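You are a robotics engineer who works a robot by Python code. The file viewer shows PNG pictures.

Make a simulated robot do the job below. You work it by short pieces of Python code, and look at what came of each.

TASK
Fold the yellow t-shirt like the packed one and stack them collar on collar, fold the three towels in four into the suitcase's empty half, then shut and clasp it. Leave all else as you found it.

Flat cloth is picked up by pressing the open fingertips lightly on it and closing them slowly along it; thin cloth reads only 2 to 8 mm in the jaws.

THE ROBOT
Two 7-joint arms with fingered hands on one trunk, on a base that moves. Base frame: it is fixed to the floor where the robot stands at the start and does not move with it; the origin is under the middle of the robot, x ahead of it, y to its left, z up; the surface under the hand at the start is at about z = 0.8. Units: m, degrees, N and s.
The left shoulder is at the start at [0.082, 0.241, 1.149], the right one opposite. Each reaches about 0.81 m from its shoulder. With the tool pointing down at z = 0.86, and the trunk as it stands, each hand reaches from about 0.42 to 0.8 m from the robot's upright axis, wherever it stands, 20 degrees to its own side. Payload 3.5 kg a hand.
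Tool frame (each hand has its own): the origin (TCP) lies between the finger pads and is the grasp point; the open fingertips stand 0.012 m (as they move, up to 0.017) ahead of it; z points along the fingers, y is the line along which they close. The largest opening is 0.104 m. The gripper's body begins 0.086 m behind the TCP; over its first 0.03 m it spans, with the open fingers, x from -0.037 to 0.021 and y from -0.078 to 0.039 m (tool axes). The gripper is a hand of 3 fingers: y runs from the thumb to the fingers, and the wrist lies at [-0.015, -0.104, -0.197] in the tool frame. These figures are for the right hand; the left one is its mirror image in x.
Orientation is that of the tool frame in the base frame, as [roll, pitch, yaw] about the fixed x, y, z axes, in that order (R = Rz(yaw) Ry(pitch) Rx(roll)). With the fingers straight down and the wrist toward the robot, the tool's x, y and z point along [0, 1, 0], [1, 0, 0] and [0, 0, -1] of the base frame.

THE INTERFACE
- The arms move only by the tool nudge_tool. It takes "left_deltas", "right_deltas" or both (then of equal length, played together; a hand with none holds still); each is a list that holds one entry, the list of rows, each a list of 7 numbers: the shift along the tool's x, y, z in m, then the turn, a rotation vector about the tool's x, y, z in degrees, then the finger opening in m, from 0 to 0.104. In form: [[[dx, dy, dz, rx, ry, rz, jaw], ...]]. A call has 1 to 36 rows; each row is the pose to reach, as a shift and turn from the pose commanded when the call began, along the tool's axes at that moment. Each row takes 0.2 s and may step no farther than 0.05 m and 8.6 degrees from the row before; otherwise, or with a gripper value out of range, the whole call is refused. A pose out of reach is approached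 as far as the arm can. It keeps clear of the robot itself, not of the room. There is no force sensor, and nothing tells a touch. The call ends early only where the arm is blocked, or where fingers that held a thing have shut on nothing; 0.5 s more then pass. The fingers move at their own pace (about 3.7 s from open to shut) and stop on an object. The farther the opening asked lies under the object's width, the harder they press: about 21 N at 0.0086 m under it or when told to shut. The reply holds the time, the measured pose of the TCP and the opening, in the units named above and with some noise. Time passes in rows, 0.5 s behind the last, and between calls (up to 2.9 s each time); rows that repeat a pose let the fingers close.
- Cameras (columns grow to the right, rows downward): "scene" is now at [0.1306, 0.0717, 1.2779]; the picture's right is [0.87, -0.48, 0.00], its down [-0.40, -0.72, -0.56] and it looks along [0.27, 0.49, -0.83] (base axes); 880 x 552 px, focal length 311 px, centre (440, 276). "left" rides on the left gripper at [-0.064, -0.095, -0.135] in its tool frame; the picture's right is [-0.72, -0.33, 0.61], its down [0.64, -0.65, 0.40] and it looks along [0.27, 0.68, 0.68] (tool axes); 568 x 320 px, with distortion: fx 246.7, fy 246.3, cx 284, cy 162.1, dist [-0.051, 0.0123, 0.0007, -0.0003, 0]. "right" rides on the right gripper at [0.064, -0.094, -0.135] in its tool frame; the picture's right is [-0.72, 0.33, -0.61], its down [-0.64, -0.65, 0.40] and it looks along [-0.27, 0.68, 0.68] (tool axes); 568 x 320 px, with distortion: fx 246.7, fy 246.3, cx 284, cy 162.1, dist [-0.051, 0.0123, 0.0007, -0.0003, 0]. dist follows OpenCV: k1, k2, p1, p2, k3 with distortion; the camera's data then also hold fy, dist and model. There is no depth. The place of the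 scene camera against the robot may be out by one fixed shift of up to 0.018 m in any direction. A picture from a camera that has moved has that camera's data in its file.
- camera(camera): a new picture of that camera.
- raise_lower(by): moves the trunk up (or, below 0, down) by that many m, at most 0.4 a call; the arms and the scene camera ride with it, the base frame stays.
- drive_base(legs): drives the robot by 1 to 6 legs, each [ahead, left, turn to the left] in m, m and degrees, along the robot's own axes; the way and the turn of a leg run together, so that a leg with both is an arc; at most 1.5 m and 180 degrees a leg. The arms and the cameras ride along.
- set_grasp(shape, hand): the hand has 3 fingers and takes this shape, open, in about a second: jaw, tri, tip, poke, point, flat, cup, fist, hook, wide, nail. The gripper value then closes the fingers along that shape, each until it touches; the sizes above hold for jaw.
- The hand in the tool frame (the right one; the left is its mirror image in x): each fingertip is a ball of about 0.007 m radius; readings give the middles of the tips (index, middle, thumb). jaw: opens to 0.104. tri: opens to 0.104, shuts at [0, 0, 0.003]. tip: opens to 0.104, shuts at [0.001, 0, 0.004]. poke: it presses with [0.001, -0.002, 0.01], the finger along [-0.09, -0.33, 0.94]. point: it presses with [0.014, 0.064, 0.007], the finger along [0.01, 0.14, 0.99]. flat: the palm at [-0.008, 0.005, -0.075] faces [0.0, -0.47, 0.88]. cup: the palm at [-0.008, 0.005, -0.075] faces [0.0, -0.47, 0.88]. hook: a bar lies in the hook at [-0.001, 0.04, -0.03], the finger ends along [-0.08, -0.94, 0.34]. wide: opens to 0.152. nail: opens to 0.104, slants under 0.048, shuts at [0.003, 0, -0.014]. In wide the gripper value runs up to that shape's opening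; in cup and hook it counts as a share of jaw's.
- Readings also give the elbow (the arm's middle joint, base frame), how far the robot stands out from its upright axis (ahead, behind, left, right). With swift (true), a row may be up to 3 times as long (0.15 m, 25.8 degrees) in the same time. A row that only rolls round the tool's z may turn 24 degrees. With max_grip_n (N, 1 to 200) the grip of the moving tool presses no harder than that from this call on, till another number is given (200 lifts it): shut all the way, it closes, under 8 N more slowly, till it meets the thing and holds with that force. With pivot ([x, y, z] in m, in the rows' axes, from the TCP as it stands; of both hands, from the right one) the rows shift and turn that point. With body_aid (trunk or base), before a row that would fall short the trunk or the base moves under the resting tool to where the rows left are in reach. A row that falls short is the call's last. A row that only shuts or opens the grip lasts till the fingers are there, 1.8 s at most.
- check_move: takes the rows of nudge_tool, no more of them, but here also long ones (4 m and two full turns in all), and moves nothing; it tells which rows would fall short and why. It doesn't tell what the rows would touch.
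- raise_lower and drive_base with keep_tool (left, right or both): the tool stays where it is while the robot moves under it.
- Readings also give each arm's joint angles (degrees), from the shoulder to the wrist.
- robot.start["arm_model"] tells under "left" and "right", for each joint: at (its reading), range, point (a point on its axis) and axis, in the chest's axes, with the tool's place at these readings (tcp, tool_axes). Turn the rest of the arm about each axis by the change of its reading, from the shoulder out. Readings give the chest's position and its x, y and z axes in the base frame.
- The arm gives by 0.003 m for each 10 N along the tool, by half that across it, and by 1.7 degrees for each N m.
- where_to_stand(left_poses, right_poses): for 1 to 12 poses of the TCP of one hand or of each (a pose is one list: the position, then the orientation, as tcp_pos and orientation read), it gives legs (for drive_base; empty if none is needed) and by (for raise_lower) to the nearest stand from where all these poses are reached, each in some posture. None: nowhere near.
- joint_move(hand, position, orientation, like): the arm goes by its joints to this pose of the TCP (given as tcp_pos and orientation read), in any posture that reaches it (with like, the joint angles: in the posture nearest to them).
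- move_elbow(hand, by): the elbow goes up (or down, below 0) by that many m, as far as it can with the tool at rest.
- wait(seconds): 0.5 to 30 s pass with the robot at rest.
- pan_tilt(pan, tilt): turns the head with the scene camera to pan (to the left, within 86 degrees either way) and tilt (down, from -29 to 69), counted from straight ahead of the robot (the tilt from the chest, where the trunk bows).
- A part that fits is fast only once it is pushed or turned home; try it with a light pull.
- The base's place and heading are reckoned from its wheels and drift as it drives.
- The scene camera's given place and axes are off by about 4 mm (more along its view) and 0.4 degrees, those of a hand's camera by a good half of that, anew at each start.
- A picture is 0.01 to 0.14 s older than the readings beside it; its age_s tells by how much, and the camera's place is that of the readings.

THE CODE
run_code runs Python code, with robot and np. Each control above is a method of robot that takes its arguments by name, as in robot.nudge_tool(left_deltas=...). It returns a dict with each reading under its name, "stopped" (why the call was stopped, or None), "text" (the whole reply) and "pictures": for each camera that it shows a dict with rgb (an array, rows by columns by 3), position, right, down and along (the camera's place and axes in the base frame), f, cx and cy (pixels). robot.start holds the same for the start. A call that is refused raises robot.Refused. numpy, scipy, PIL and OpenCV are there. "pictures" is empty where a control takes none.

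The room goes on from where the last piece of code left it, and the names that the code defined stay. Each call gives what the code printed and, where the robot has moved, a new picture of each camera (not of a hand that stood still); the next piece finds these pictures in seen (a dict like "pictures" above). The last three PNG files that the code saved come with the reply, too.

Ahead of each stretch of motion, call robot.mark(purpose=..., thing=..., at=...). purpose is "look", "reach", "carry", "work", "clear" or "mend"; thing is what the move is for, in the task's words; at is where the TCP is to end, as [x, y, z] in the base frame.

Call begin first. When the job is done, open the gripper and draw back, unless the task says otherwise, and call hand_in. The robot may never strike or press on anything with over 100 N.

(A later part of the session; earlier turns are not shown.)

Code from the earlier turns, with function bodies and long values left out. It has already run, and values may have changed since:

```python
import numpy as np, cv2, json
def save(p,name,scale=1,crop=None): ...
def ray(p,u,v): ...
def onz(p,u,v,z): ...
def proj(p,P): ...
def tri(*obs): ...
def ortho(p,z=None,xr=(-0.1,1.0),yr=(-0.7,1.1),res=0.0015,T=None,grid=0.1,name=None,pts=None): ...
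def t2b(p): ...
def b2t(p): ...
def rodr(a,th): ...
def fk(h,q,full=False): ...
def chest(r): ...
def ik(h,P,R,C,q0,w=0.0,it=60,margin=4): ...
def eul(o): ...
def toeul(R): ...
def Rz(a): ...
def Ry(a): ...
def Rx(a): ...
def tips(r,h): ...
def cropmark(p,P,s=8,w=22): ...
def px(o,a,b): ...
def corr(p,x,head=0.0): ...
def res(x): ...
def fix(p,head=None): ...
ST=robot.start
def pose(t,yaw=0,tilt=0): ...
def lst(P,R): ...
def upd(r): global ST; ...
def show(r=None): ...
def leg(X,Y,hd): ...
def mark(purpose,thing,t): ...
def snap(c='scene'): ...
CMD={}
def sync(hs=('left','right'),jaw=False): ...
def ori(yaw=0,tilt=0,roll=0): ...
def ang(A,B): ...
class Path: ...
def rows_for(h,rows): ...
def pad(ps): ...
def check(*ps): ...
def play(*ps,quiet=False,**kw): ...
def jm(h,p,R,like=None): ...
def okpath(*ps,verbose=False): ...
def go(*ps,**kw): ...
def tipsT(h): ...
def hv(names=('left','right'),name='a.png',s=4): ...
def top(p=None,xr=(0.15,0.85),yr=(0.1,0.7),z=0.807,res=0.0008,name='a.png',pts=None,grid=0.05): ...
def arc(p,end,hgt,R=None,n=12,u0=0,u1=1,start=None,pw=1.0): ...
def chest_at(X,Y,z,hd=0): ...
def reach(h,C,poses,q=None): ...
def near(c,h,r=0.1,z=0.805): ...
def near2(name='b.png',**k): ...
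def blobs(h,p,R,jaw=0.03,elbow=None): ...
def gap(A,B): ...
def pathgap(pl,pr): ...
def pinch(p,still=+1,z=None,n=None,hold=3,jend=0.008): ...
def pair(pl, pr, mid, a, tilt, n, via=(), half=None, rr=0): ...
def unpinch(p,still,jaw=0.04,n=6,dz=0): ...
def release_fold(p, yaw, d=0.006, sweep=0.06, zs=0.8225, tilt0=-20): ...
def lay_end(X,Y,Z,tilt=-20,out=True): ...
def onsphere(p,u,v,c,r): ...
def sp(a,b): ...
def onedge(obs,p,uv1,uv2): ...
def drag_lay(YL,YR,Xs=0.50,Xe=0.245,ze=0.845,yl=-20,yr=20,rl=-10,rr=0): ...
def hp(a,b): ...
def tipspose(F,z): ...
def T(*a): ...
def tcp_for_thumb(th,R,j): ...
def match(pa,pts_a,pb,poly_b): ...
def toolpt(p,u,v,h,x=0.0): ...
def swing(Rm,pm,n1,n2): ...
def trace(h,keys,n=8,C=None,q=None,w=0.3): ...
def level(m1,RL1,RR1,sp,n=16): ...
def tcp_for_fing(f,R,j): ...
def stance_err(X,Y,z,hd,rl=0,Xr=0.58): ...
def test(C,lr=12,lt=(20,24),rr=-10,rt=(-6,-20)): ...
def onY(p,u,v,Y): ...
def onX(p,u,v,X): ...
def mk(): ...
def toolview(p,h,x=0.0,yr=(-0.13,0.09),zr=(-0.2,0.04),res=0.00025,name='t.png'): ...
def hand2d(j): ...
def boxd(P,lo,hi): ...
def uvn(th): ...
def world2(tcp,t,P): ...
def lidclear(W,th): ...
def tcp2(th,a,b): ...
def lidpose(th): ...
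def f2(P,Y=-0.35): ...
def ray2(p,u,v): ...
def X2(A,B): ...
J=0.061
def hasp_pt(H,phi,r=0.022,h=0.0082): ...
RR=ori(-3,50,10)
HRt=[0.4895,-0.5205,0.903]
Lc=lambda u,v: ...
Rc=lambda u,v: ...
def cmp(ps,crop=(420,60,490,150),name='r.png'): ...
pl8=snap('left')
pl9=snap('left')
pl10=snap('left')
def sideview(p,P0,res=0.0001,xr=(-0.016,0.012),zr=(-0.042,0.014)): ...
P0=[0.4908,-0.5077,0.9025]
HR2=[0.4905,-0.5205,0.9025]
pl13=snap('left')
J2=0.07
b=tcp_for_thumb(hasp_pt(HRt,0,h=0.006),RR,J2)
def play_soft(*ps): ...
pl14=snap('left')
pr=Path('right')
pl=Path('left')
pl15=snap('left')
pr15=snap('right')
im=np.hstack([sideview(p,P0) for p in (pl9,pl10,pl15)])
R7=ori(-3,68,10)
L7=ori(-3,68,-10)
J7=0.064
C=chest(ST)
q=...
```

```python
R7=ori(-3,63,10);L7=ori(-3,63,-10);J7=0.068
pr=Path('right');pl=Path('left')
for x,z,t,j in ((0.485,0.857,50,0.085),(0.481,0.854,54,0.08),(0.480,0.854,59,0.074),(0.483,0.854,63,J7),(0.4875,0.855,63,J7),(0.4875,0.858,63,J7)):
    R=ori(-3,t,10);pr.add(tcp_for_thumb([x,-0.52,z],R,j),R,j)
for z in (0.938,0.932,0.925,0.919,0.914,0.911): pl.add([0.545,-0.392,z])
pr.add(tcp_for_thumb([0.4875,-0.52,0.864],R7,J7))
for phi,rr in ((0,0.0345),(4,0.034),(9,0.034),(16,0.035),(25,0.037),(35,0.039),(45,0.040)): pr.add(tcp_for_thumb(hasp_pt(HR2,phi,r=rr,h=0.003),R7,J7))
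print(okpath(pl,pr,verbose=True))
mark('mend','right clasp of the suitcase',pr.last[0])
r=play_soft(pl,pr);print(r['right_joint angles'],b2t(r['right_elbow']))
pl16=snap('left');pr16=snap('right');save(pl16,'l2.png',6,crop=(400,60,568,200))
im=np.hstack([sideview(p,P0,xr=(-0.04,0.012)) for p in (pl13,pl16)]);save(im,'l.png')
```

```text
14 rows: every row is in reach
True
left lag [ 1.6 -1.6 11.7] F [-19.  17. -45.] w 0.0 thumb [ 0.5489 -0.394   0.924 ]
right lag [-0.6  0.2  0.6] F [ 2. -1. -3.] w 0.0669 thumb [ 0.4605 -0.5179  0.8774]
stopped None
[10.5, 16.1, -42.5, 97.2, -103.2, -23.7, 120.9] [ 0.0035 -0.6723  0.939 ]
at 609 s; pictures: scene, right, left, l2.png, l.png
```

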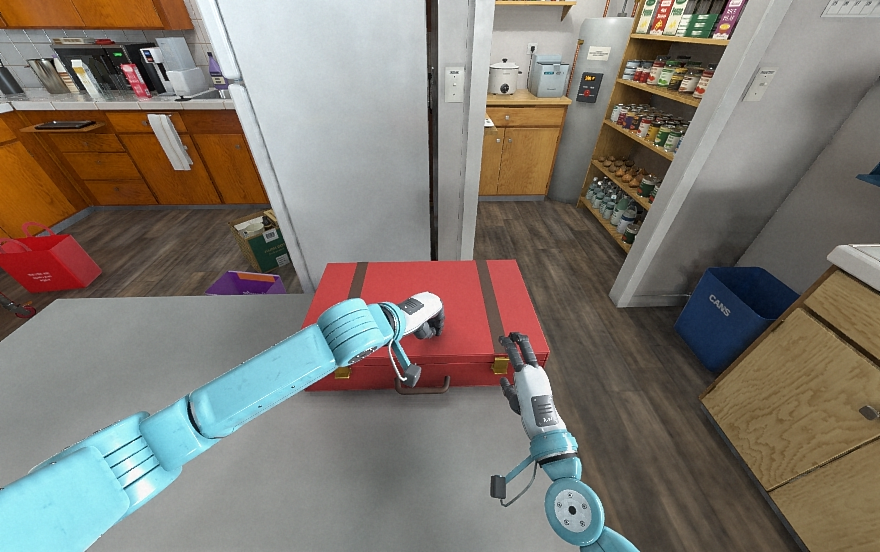

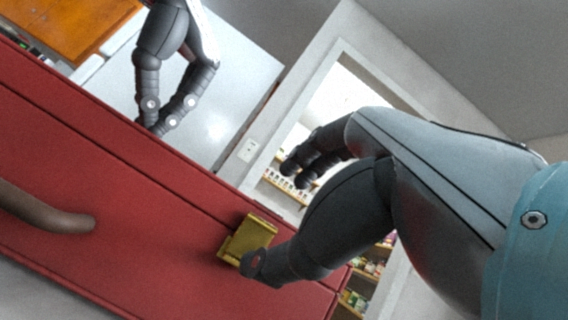

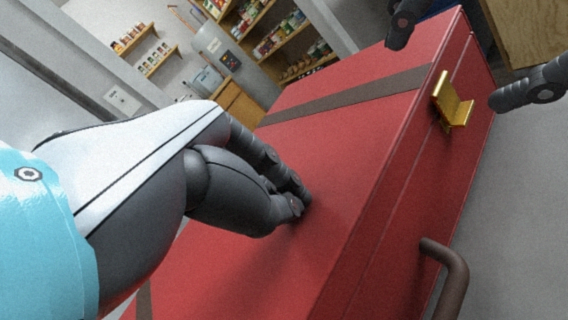

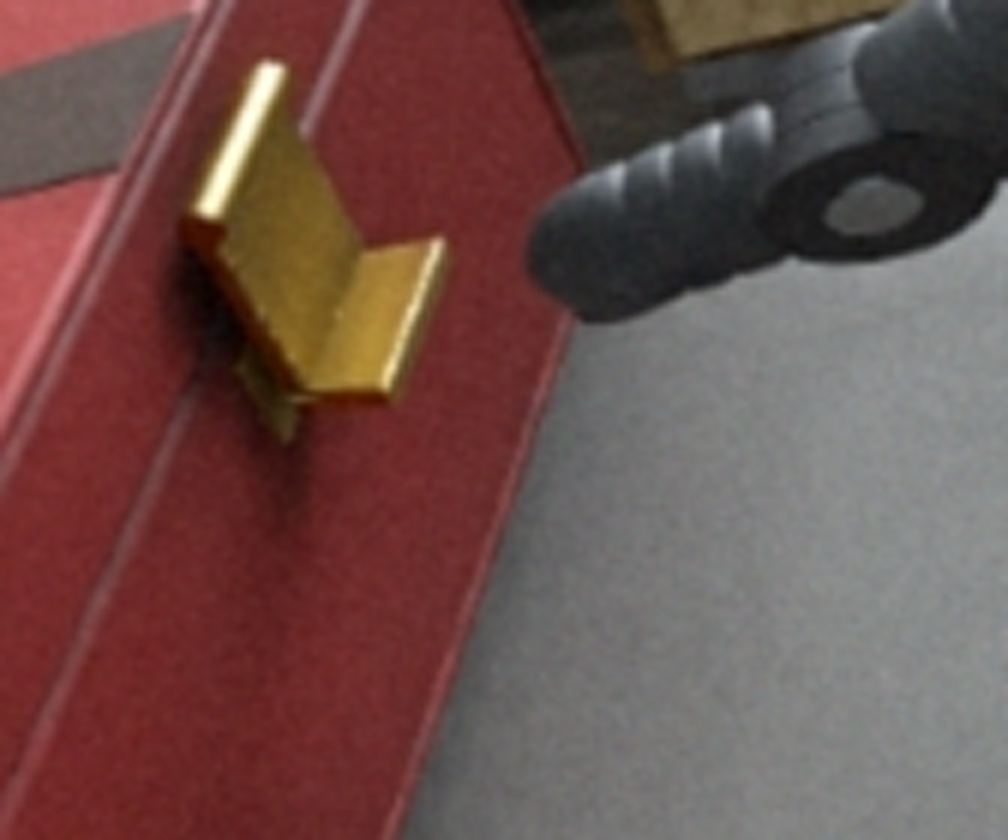

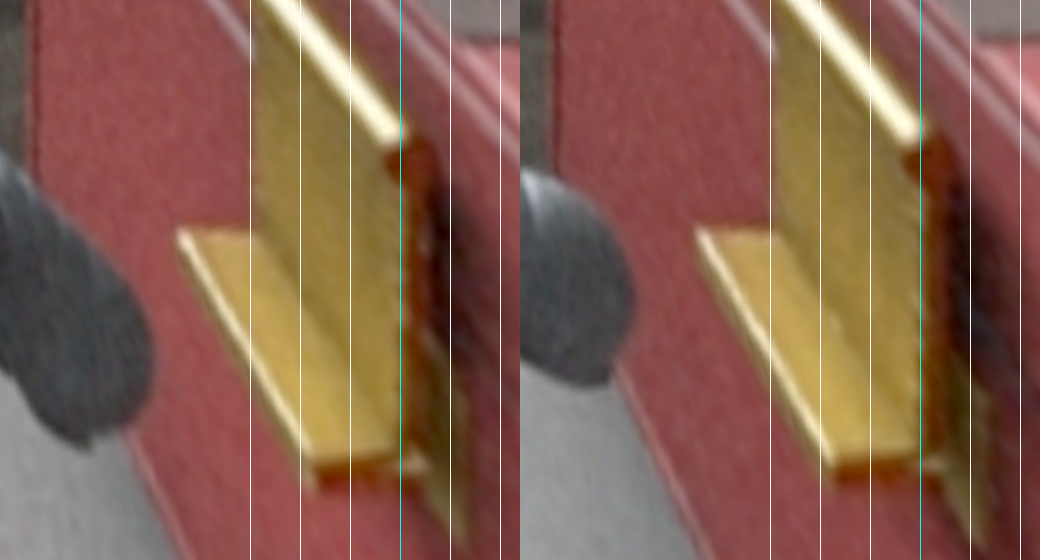

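```python
def over(p,pts,crop,sc=8):
    im=cv2.resize(p['rgb'][crop[1]:crop[3],crop[0]:crop[2]],None,fx=sc,fy=sc,interpolation=cv2.INTER_CUBIC)
    im=np.clip((im/255.)**0.7*255,0,255).astype(np.uint8).copy()
    for P,rad in pts:
        Pb=t2b(P);uv=proj(p,Pb);c=((uv-crop[:2]+0.5)*sc).astype(int)
        dist=(Pb-np.array(p['position']))@np.array(p['along'])
        cv2.circle(im,tuple(int(v) for v in c),max(2,int(rad*p['f']/dist*sc)),(0,255,0),1);cv2.circle(im,tuple(int(v) for v in c),2,(0,255,0),-1)
    return im
th=tipsT('right')[2]
pts=[(th,0.007),([0.4908,-0.5077,0.9015],0),([0.4815,-0.507,0.869],0),([0.4803,-0.533,0.869],0)]
save(over(pl16,pts,(420,60,550,140)),'l.png');save(over(pr16,pts,(195,205,315,300)),'r.png')
```

```text
at 609 s; pictures: l.png, r.png
```

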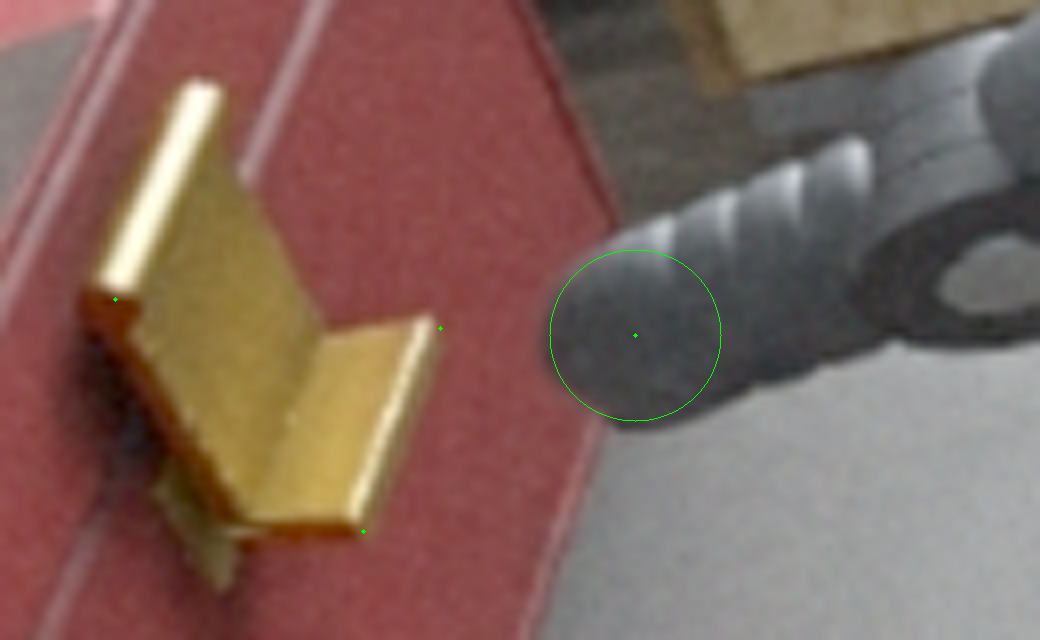

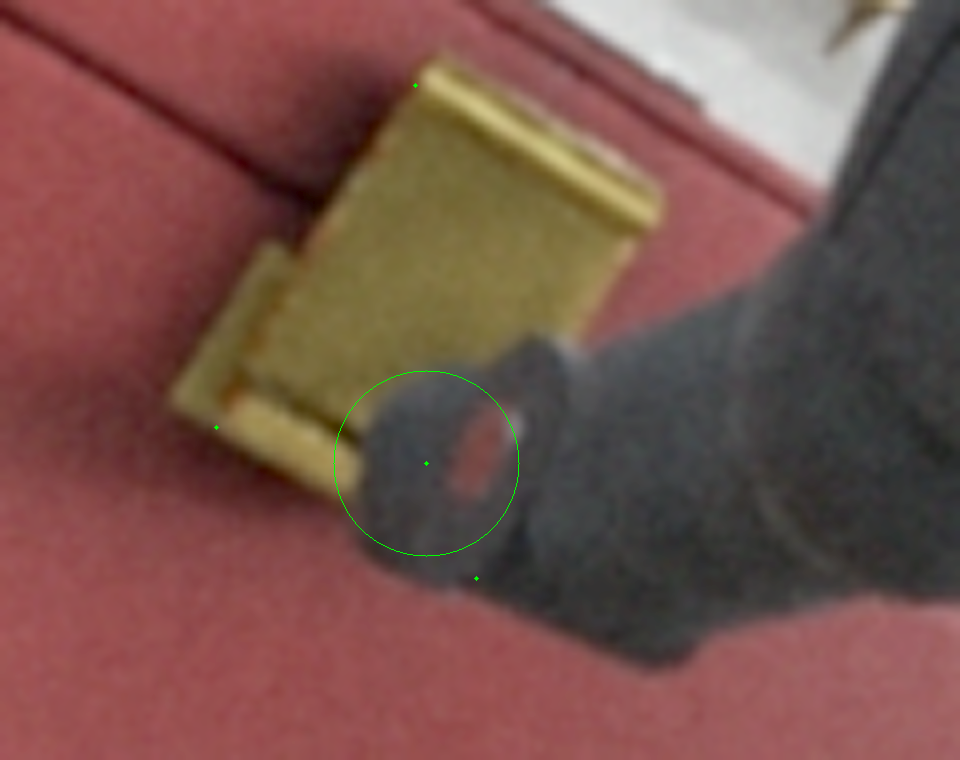

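```python
pr=Path('right');pl=Path('left')
for x,z in ((0.466,0.866),(0.474,0.857),(0.4865,0.856),(0.488,0.862),(0.488,0.869),(0.488,0.874)): pr.add(tcp_for_thumb([x,-0.52,z],R7,J7),R7,J7)
pl.hold(2).add([0.545,-0.392,0.909])
r=play_soft(pl,pr)
pl17=snap('left');pr17=snap('right')
th=tipsT('right')[2];pts[0]=(th,0.007)
save(over(pl17,pts,(420,60,550,140)),'l.png');save(over(pr17,pts,(195,190,315,300)),'r.png')
```

```text
left lag [ 1.8 -1.8 13.6] F [-22.  20. -52.] w 0.0 thumb [ 0.5492 -0.3942  0.9239]
right lag [ 0.1  0.7 -3.2] F [ 4. -4. 19.] w 0.0746 thumb [ 0.4832 -0.5189  0.8616]
stopped None
at 611 s; pictures: scene, right, l.png, r.png
```

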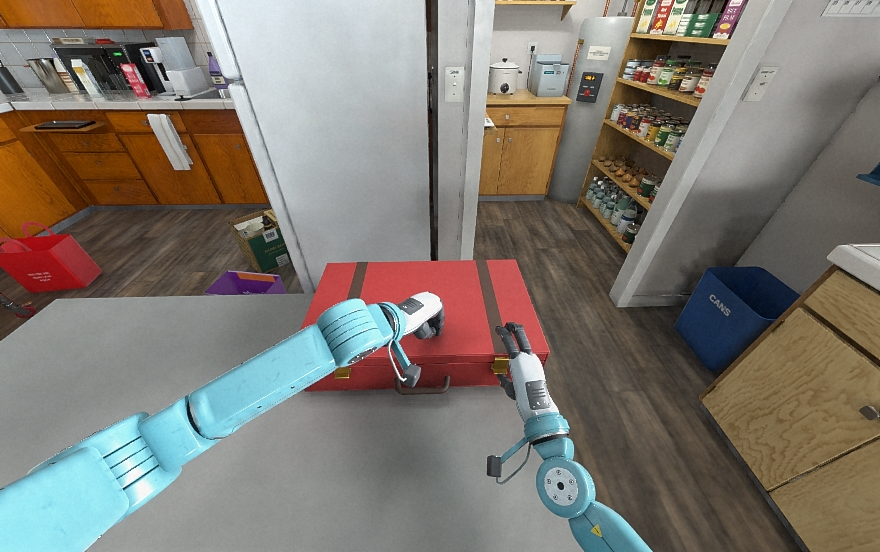

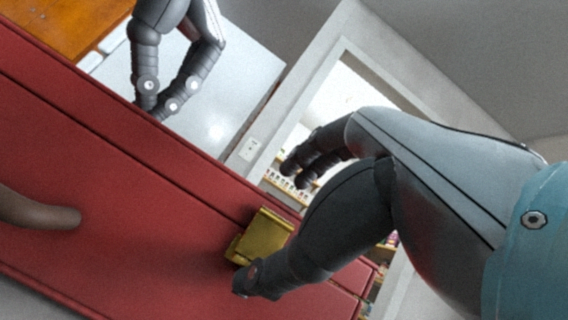

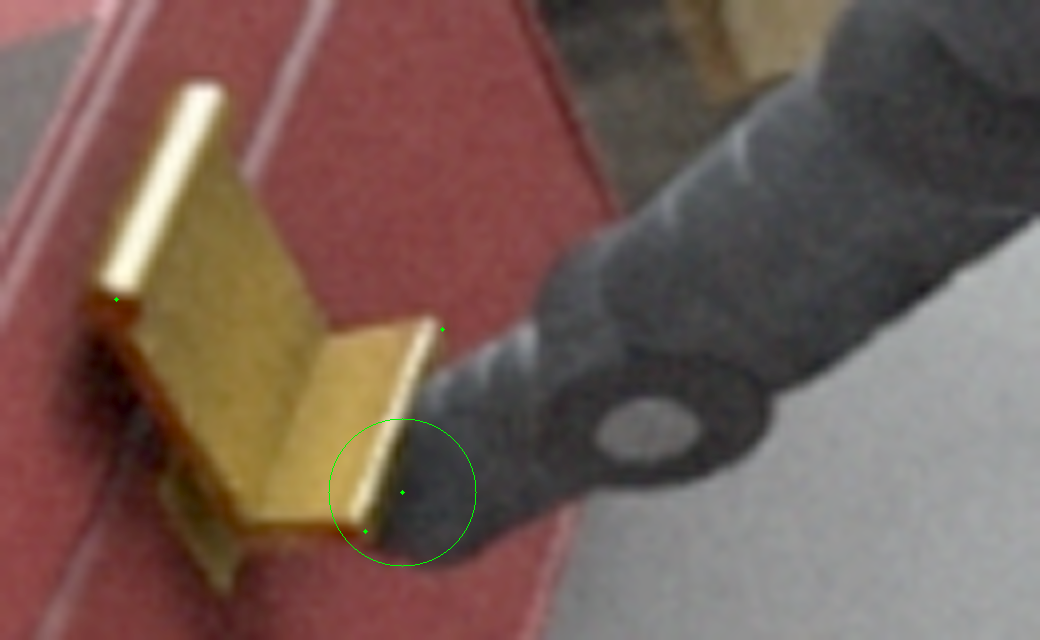

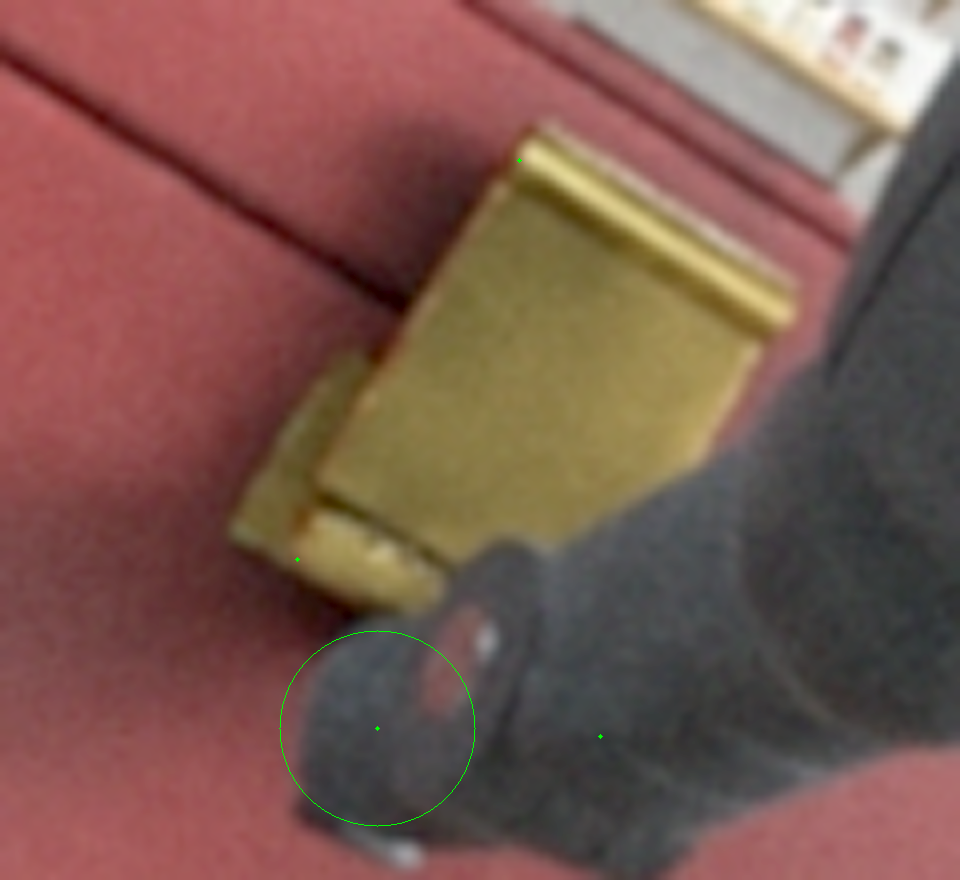

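```python
pr=Path('right');pl=Path('left')
for x,z in ((0.492,0.873),(0.488,0.873),(0.484,0.873),(0.479,0.873),(0.472,0.873),(0.462,0.875),(0.45,0.88)): pr.add(tcp_for_thumb([x,-0.52,z],R7,J7),R7,J7)
pl.hold(5).add([0.545,-0.392,0.913]).add([0.545,-0.392,0.917])
r=play_soft(pl,pr)
pl18=snap('left');save(pl18,'l2.png',6,crop=(400,60,568,200))
PR=ori(87,0,-45)
reach('right',chest(ST),[([0.44,-0.52,0.93],ori(40,35,-20)),([0.46,-0.52,0.90],PR),([0.483,-0.52,0.874],PR)])
```

```text
left lag [ 1.  -1.8  6.3] F [-11.  15. -25.] w 0.0 thumb [ 0.5483 -0.3942  0.9245]
right lag [-0.7 -0.4  3.7] F [ -2.   2. -21.] w 0.0578 thumb [ 0.4547 -0.518   0.8949]
stopped None
right [ 0.44 -0.52  0.93] [ 41.  41. -69. 119. -10. -33.  44.] err 0.000 elbow [ 0.07 -0.81  1.04]
right [ 0.46 -0.52  0.9 ] [ 70.  39. -93. 107.  42. -25. -32.] err 0.000 elbow [ 0.15 -0.82  1.12]
right [ 0.483 -0.52   0.874] [ 58.  34. -79.  98.  53. -28. -54.] err 0.000 elbow [ 0.14 -0.8   1.07]
at 613 s; pictures: scene, right, l2.png
```

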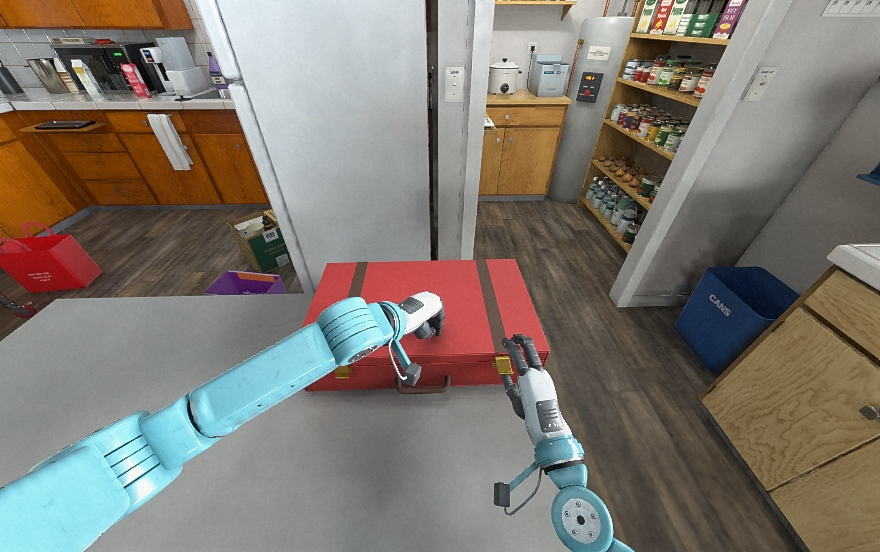

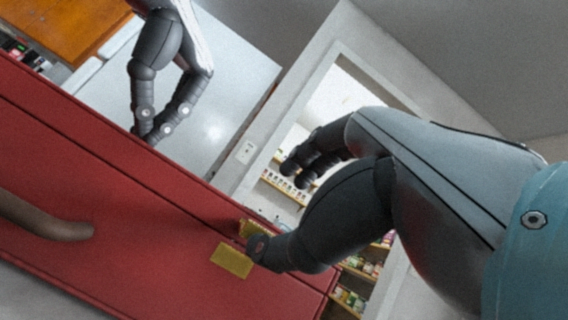

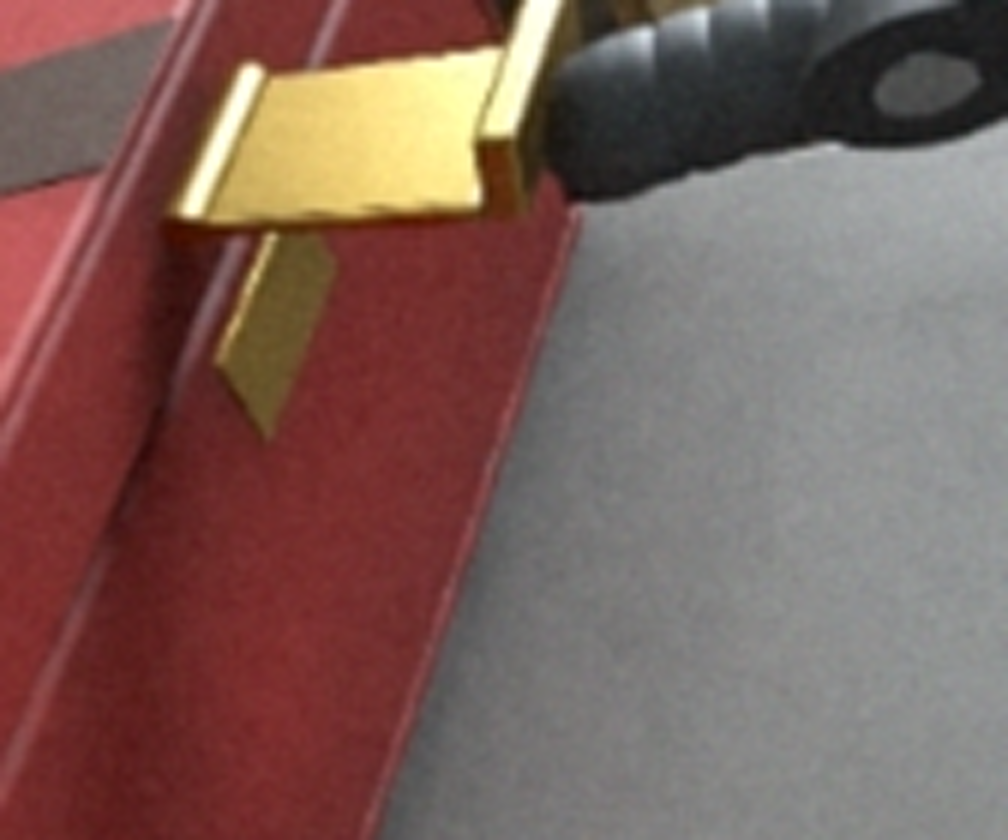

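```python
pr=Path('right');pl=Path('left')
for x,z,t,j in ((0.442,0.885,63,J7),(0.437,0.897,61,J7),(0.440,0.914,57,J),(0.452,0.924,53,J),(0.465,0.921,50,J)):
    R=ori(-3,t,10);pr.add(tcp_for_thumb([x,-0.52,z],R,j),R,j)
pr.add(tcp_for_thumb(hasp_pt(HRt,80,h=0.012),RR,J))
for phi in (76,64,52,40,29,19,10,3): pr.add(tcp_for_thumb(hasp_pt(HRt,phi),RR,J))
b=tcp_for_thumb(hasp_pt(HRt,0,h=0.006),RR,J)
for k in (0,0.35,0.7,1): pr.add(b+k*np.array([0.0125,-0.0006,-0.0022]))
pl.hold(8).add([0.545,-0.392,0.914])
mark('work','right clasp of the suitcase',pr.last[0])
r=play_soft(pl,pr)
pl19=snap('left');pr19=snap('right')
im=np.hstack([sideview(p,P0) for p in (pl8,pl13,pl19)]);save(im,'l.png')
```

```text
left lag [-0.1 -1.7  9.7] F [ -7.  17. -36.] w 0.0006 thumb [ 0.5437 -0.391   0.9235]
right lag [-5.7  1.2  3.8] F [ 21. -11. -11.] w 0.0626 thumb [ 0.4883 -0.5193  0.8804]
stopped None
at 617 s; pictures: scene, right, l.png
```

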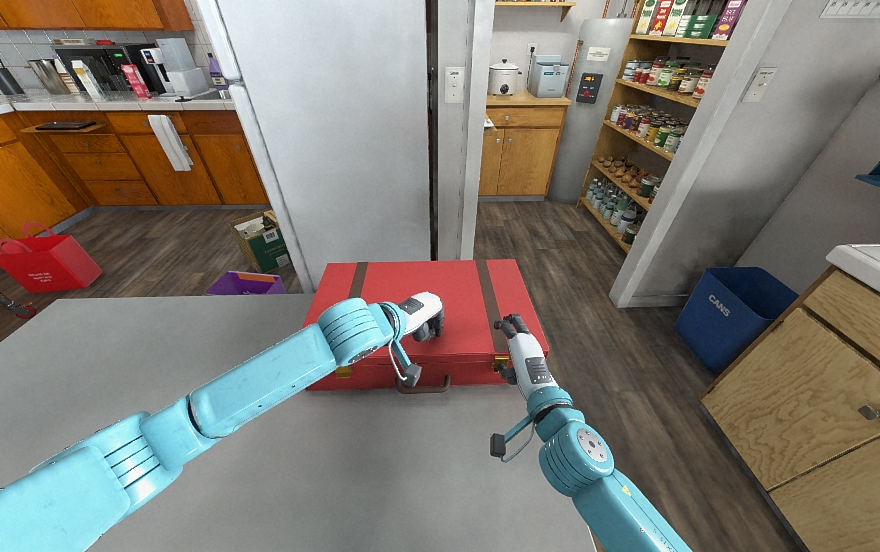

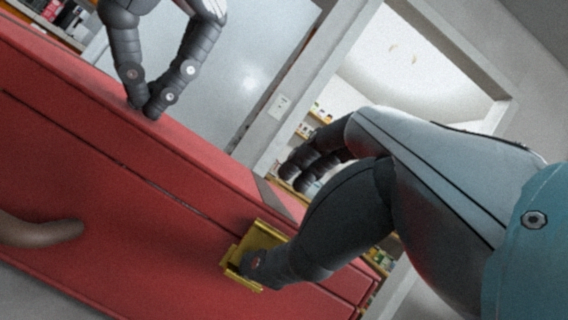

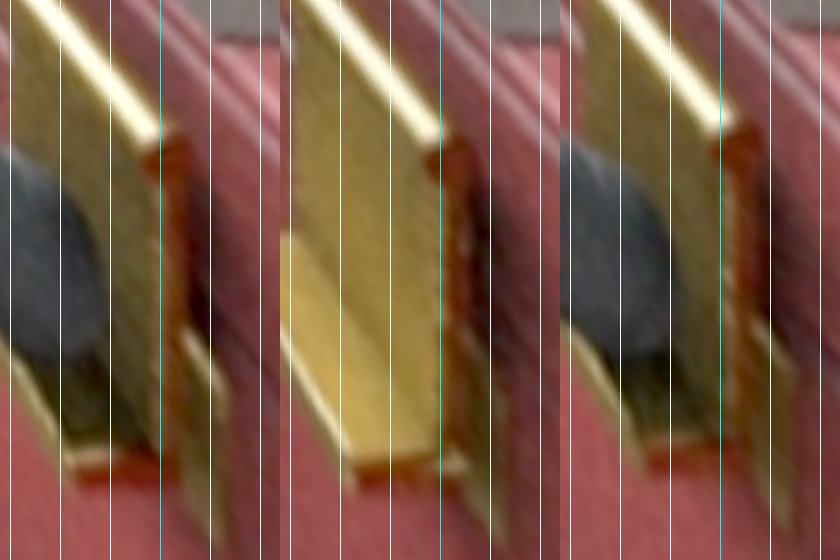

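```python
pr=Path('right');pl=Path('left')
for x,z in ((0.484,0.8815),(0.473,0.887),(0.468,0.903)): pr.add(tcp_for_thumb([x,-0.52,z],RR,J))
pr.to([0.555,-0.345,0.94],ori(32,18,0),0.0,n=12,via=[[0.50,-0.50,0.972],[0.535,-0.41,0.972]])
pl.add([0.545,-0.392,0.922]).add([0.545,-0.392,0.94])
pl.to(tcp_for_thumb([0.478,-0.2195,0.90],L7,J7),L7,J7,n=11,via=[[0.53,-0.34,0.975],[0.505,-0.26,0.975]])
for x,z in ((0.478,0.878),(0.481,0.861),(0.491,0.856),(0.501,0.856)): pl.add(tcp_for_thumb([x,-0.2195,z],L7,J7))
pr.add([0.555,-0.345,0.928]).add([0.555,-0.345,0.921])
print(pathgap(pl,pr))
print([b2t(t2b(x[0])+x[1]@np.array([0,-(x[2]/2+0.0075),0.003])).round(3).tolist() for x in pl.rows])
print([b2t(t2b(x[0])+x[1]@np.array([0,-(x[2]/2+0.0075),0.003])).round(3).tolist() for x in pr.rows])
print(okpath(pl,pr,verbose=True))
```

```text
(0.092, 16)
[[0.54, -0.388, 0.917], [0.54, -0.388, 0.935], [0.536, -0.378, 0.942], [0.53, -0.365, 0.952], [0.524, -0.349, 0.96], [0.516, -0.33, 0.962], [0.508, -0.309, 0.958], [0.499, -0.285, 0.955], [0.492, -0.264, 0.951], [0.487, -0.248, 0.946], [0.483, -0.235, 0.931], [0.48, -0.226, 0.914], [0.478, -0.22, 0.9], [0.478, -0.22, 0.878], [0.481, -0.22, 0.861], [0.491, -0.22, 0.856], [0.501, -0.22, 0.856]]
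[[0.484, -0.52, 0.881], [0.473, -0.52, 0.887], [0.468, -0.52, 0.903], [0.471, -0.517, 0.918], [0.475, -0.511, 0.936], [0.48, -0.503, 0.949], [0.487, -0.49, 0.951], [0.496, -0.471, 0.954], [0.507, -0.448, 0.957], [0.517, -0.425, 0.959], [0.526, -0.405, 0.96], [0.533, -0.387, 0.955], [0.54, -0.371, 0.948], [0.545, -0.358, 0.94], [0.55, -0.348, 0.935], [0.55, -0.348, 0.923], [0.55, -0.348, 0.916]]
17 rows: every row is in reach
True
at 617 s; pictures: scene
```

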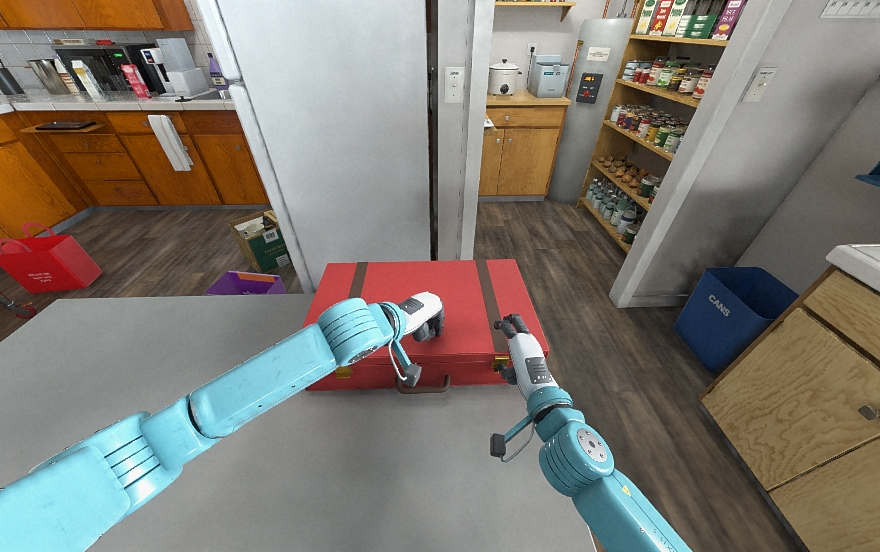

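```python
mark('mend','left clasp of the suitcase',pl.last[0])
r=play_soft(pl,pr);print(r['left_joint angles'],b2t(r['left_elbow']))
pl20=snap('left');pr20=snap('right')
th=tipsT('left')[2];pts=[(th,0.007),([0.5073,-0.2326,0.9016],0),([0.4975,-0.232,0.869],0)]
save(over(pr20,pts,(50,65,180,165)),'r.png');save(over(pl20,pts,(270,190,390,310)),'l.png')
```

```text
left lag [-0.2 -0.   0.5] F [ 0.  0. -3.] w 0.065 thumb [ 0.5021 -0.2185  0.8568]
right lag [0.  1.2 4.8] F [ -4. -10. -18.] w 0.0 thumb [ 0.5535 -0.3456  0.9249]
stopped None
[-14.7, 24.0, -14.5, 107.3, -110.7, -32.5, 131.7] [ 0.0814 -0.0054  0.961 ]
at 621 s; pictures: scene, right, left, r.png, l.png
```

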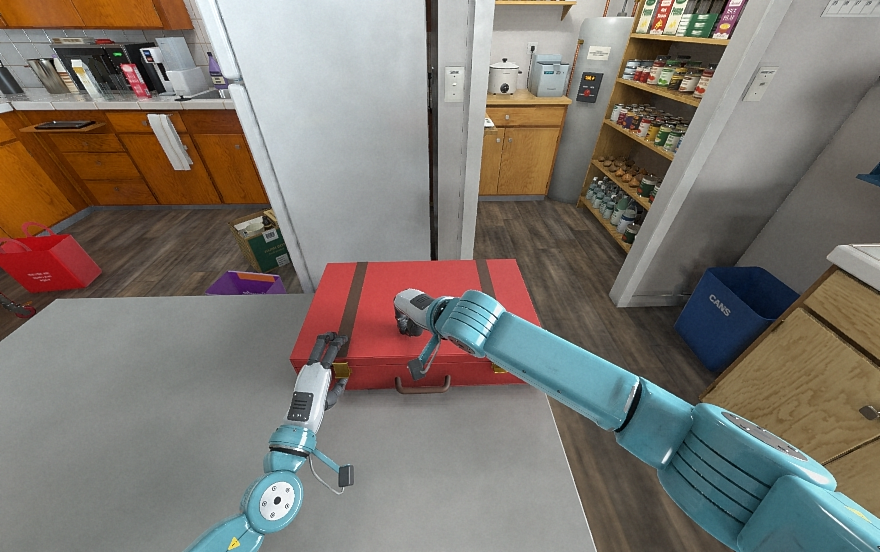

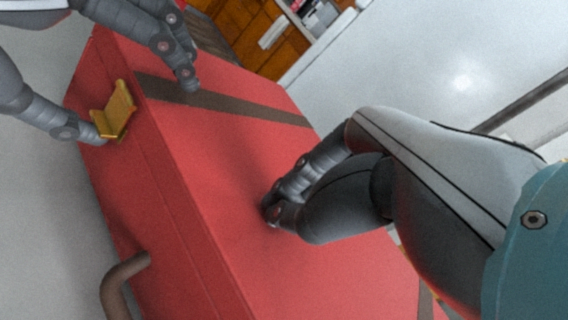

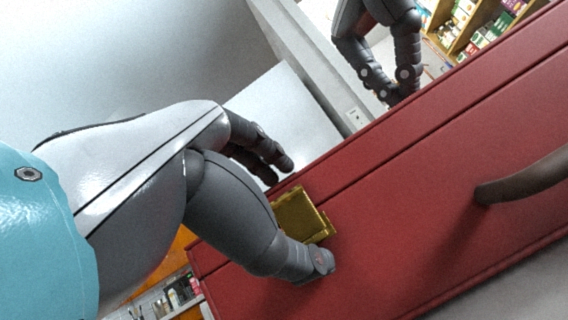

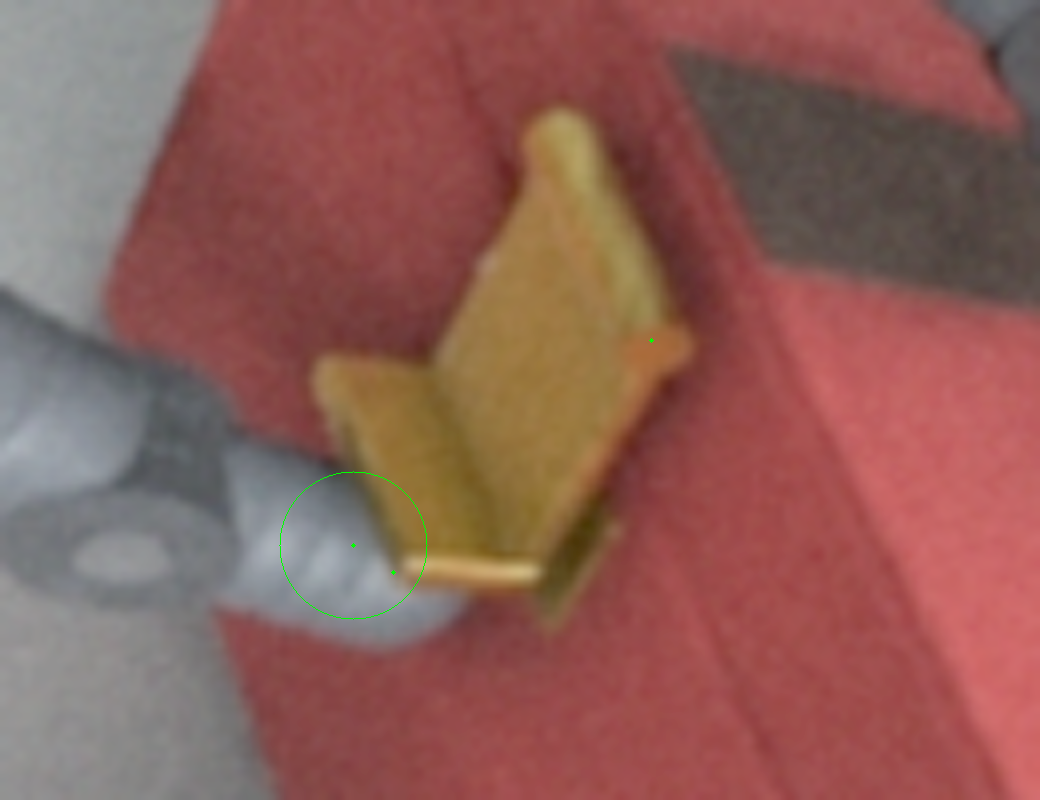

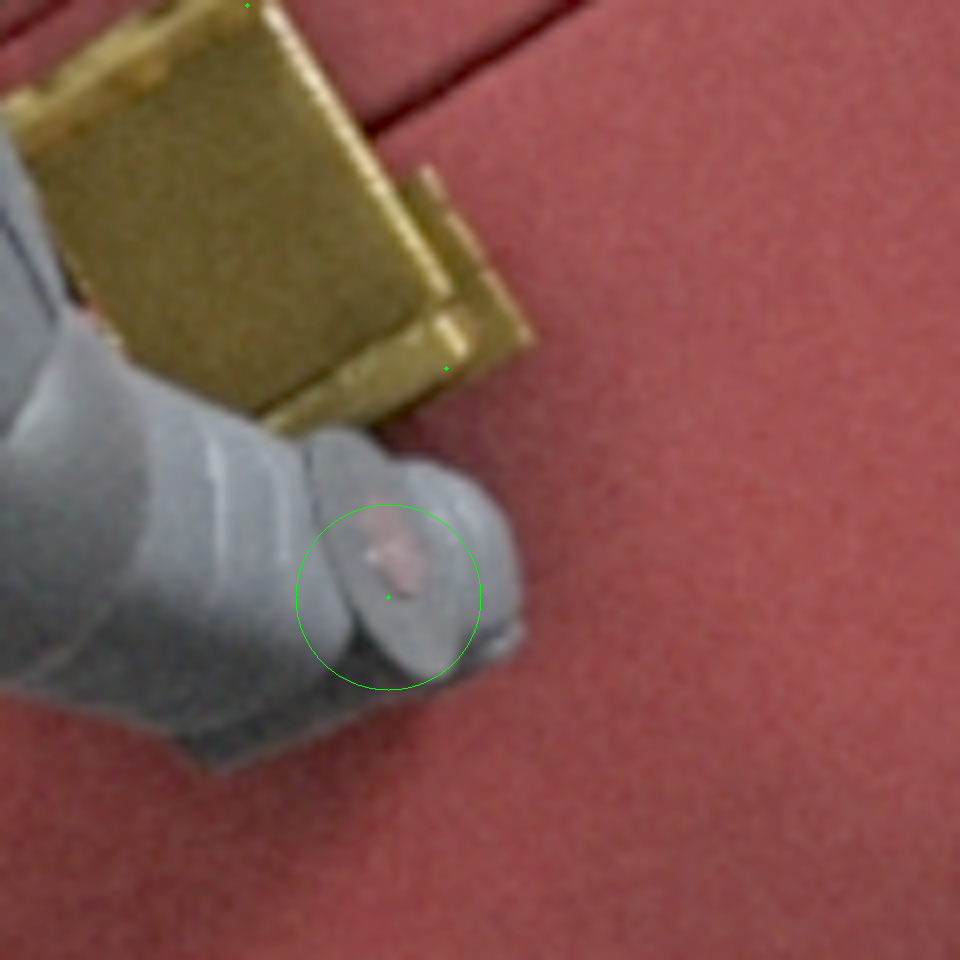

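```python
pr=Path('right');pl=Path('left')
pr.add([0.555,-0.345,0.915]).add([0.555,-0.345,0.911])
for x,z in ((0.502,0.858),(0.502,0.863),(0.502,0.869),(0.502,0.874),(0.502,0.874),(0.506,0.873),(0.502,0.873),(0.498,0.873),(0.493,0.873),(0.486,0.873),(0.476,0.875),(0.463,0.88),(0.453,0.886)): pl.add(tcp_for_thumb([x,-0.2195,z],L7,J7))
pr.hold(9).add([0.555,-0.345,0.914])
r=play_soft(pl,pr)
pr21=snap('right');save(pr21,'r.png',6,crop=(0,40,190,180))
```

```text
left lag [-0.6 -1.   0.2] F [ 3.  7. -1.] w 0.0674 thumb [ 0.4521 -0.2207  0.8855]
right lag [ 1.6  2.7 10. ] F [-18. -23. -39.] w 0.0 thumb [ 0.5555 -0.3454  0.9241]
stopped None
at 625 s; pictures: scene, left, r.png
```

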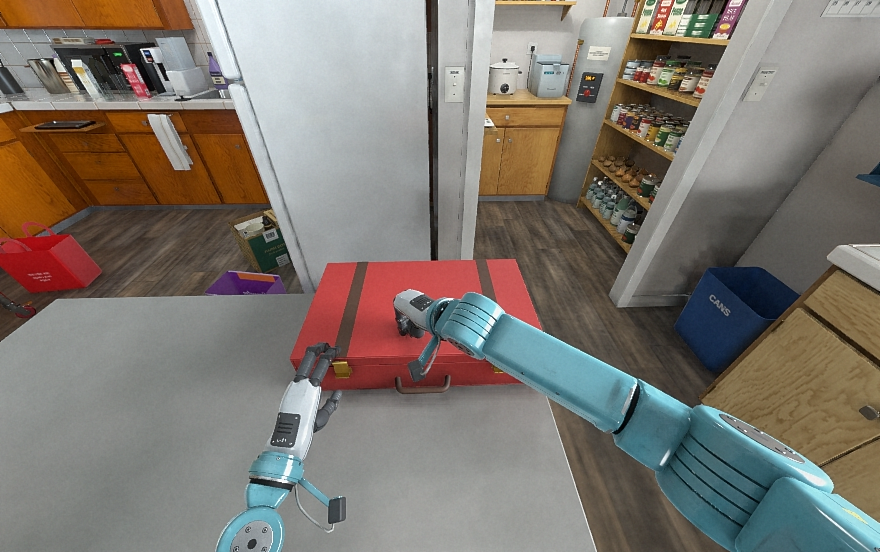

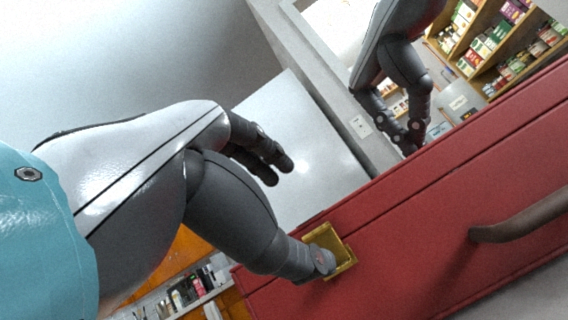

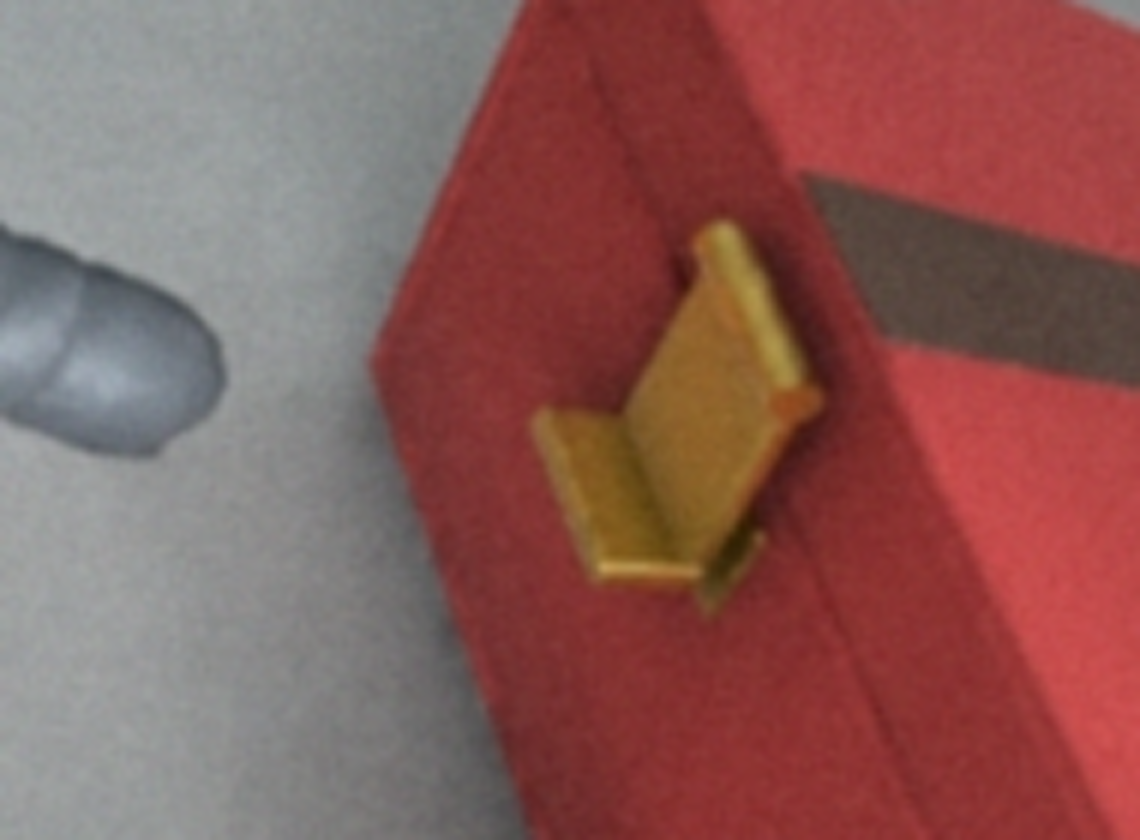

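```python
L8=ori(-3,71,-10);J8=0.06
pr=Path('right');pl=Path('left')
for x,z,t,j in ((0.463,0.872,66,0.064),(0.477,0.859,70,J8),(0.491,0.855,71,J8),(0.501,0.856,71,J8),(0.503,0.862,71,J8),(0.505,0.868,71,J8),(0.507,0.873,71,J8)):
    R=ori(-3,t,-10);pl.add(tcp_for_thumb([x,-0.2195,z],R,j),R,j)
pr.hold(3).add([0.555,-0.345,0.911])
p=t2b(pl.rows[3][0]);print('wrist',b2t(p+L8@[0.015,-0.104,-0.197]),'cam',b2t(p+L8@[-0.064,-0.094,-0.135]),'finger',b2t(p+L8@[0.011,J8/2+0.007,0.004]))
assert okpath(pl,pr)
r=play_soft(pl,pr);print(r['left_joint angles'],b2t(r['left_elbow']))
pl22=snap('left');pr22=snap('right')
th=tipsT('left')[2];pts[0]=(th,0.007)
save(over(pr22,pts,(50,65,180,165)),'r.png');save(over(pl22,pts,(270,190,390,310)),'l.png')
```

```text
wrist [ 0.2989 -0.1594  0.8562] cam [ 0.3422 -0.2504  0.8503] finger [ 0.529  -0.2104  0.9253]
left lag [-1.8 -1.  -4.1] F [12.  7. 27.] w 0.065 thumb [ 0.5018 -0.2204  0.8607]
right lag [ 1.9  2.6 12.9] F [-23. -23. -50.] w 0.0 thumb [ 0.5582 -0.3449  0.9261]
stopped None
[-12.4, 26.7, -19.2, 102.7, -119.8, -42.8, 140.2] [0.0957 0.0027 0.963 ]
at 627 s; pictures: scene, left, r.png, l.png
```

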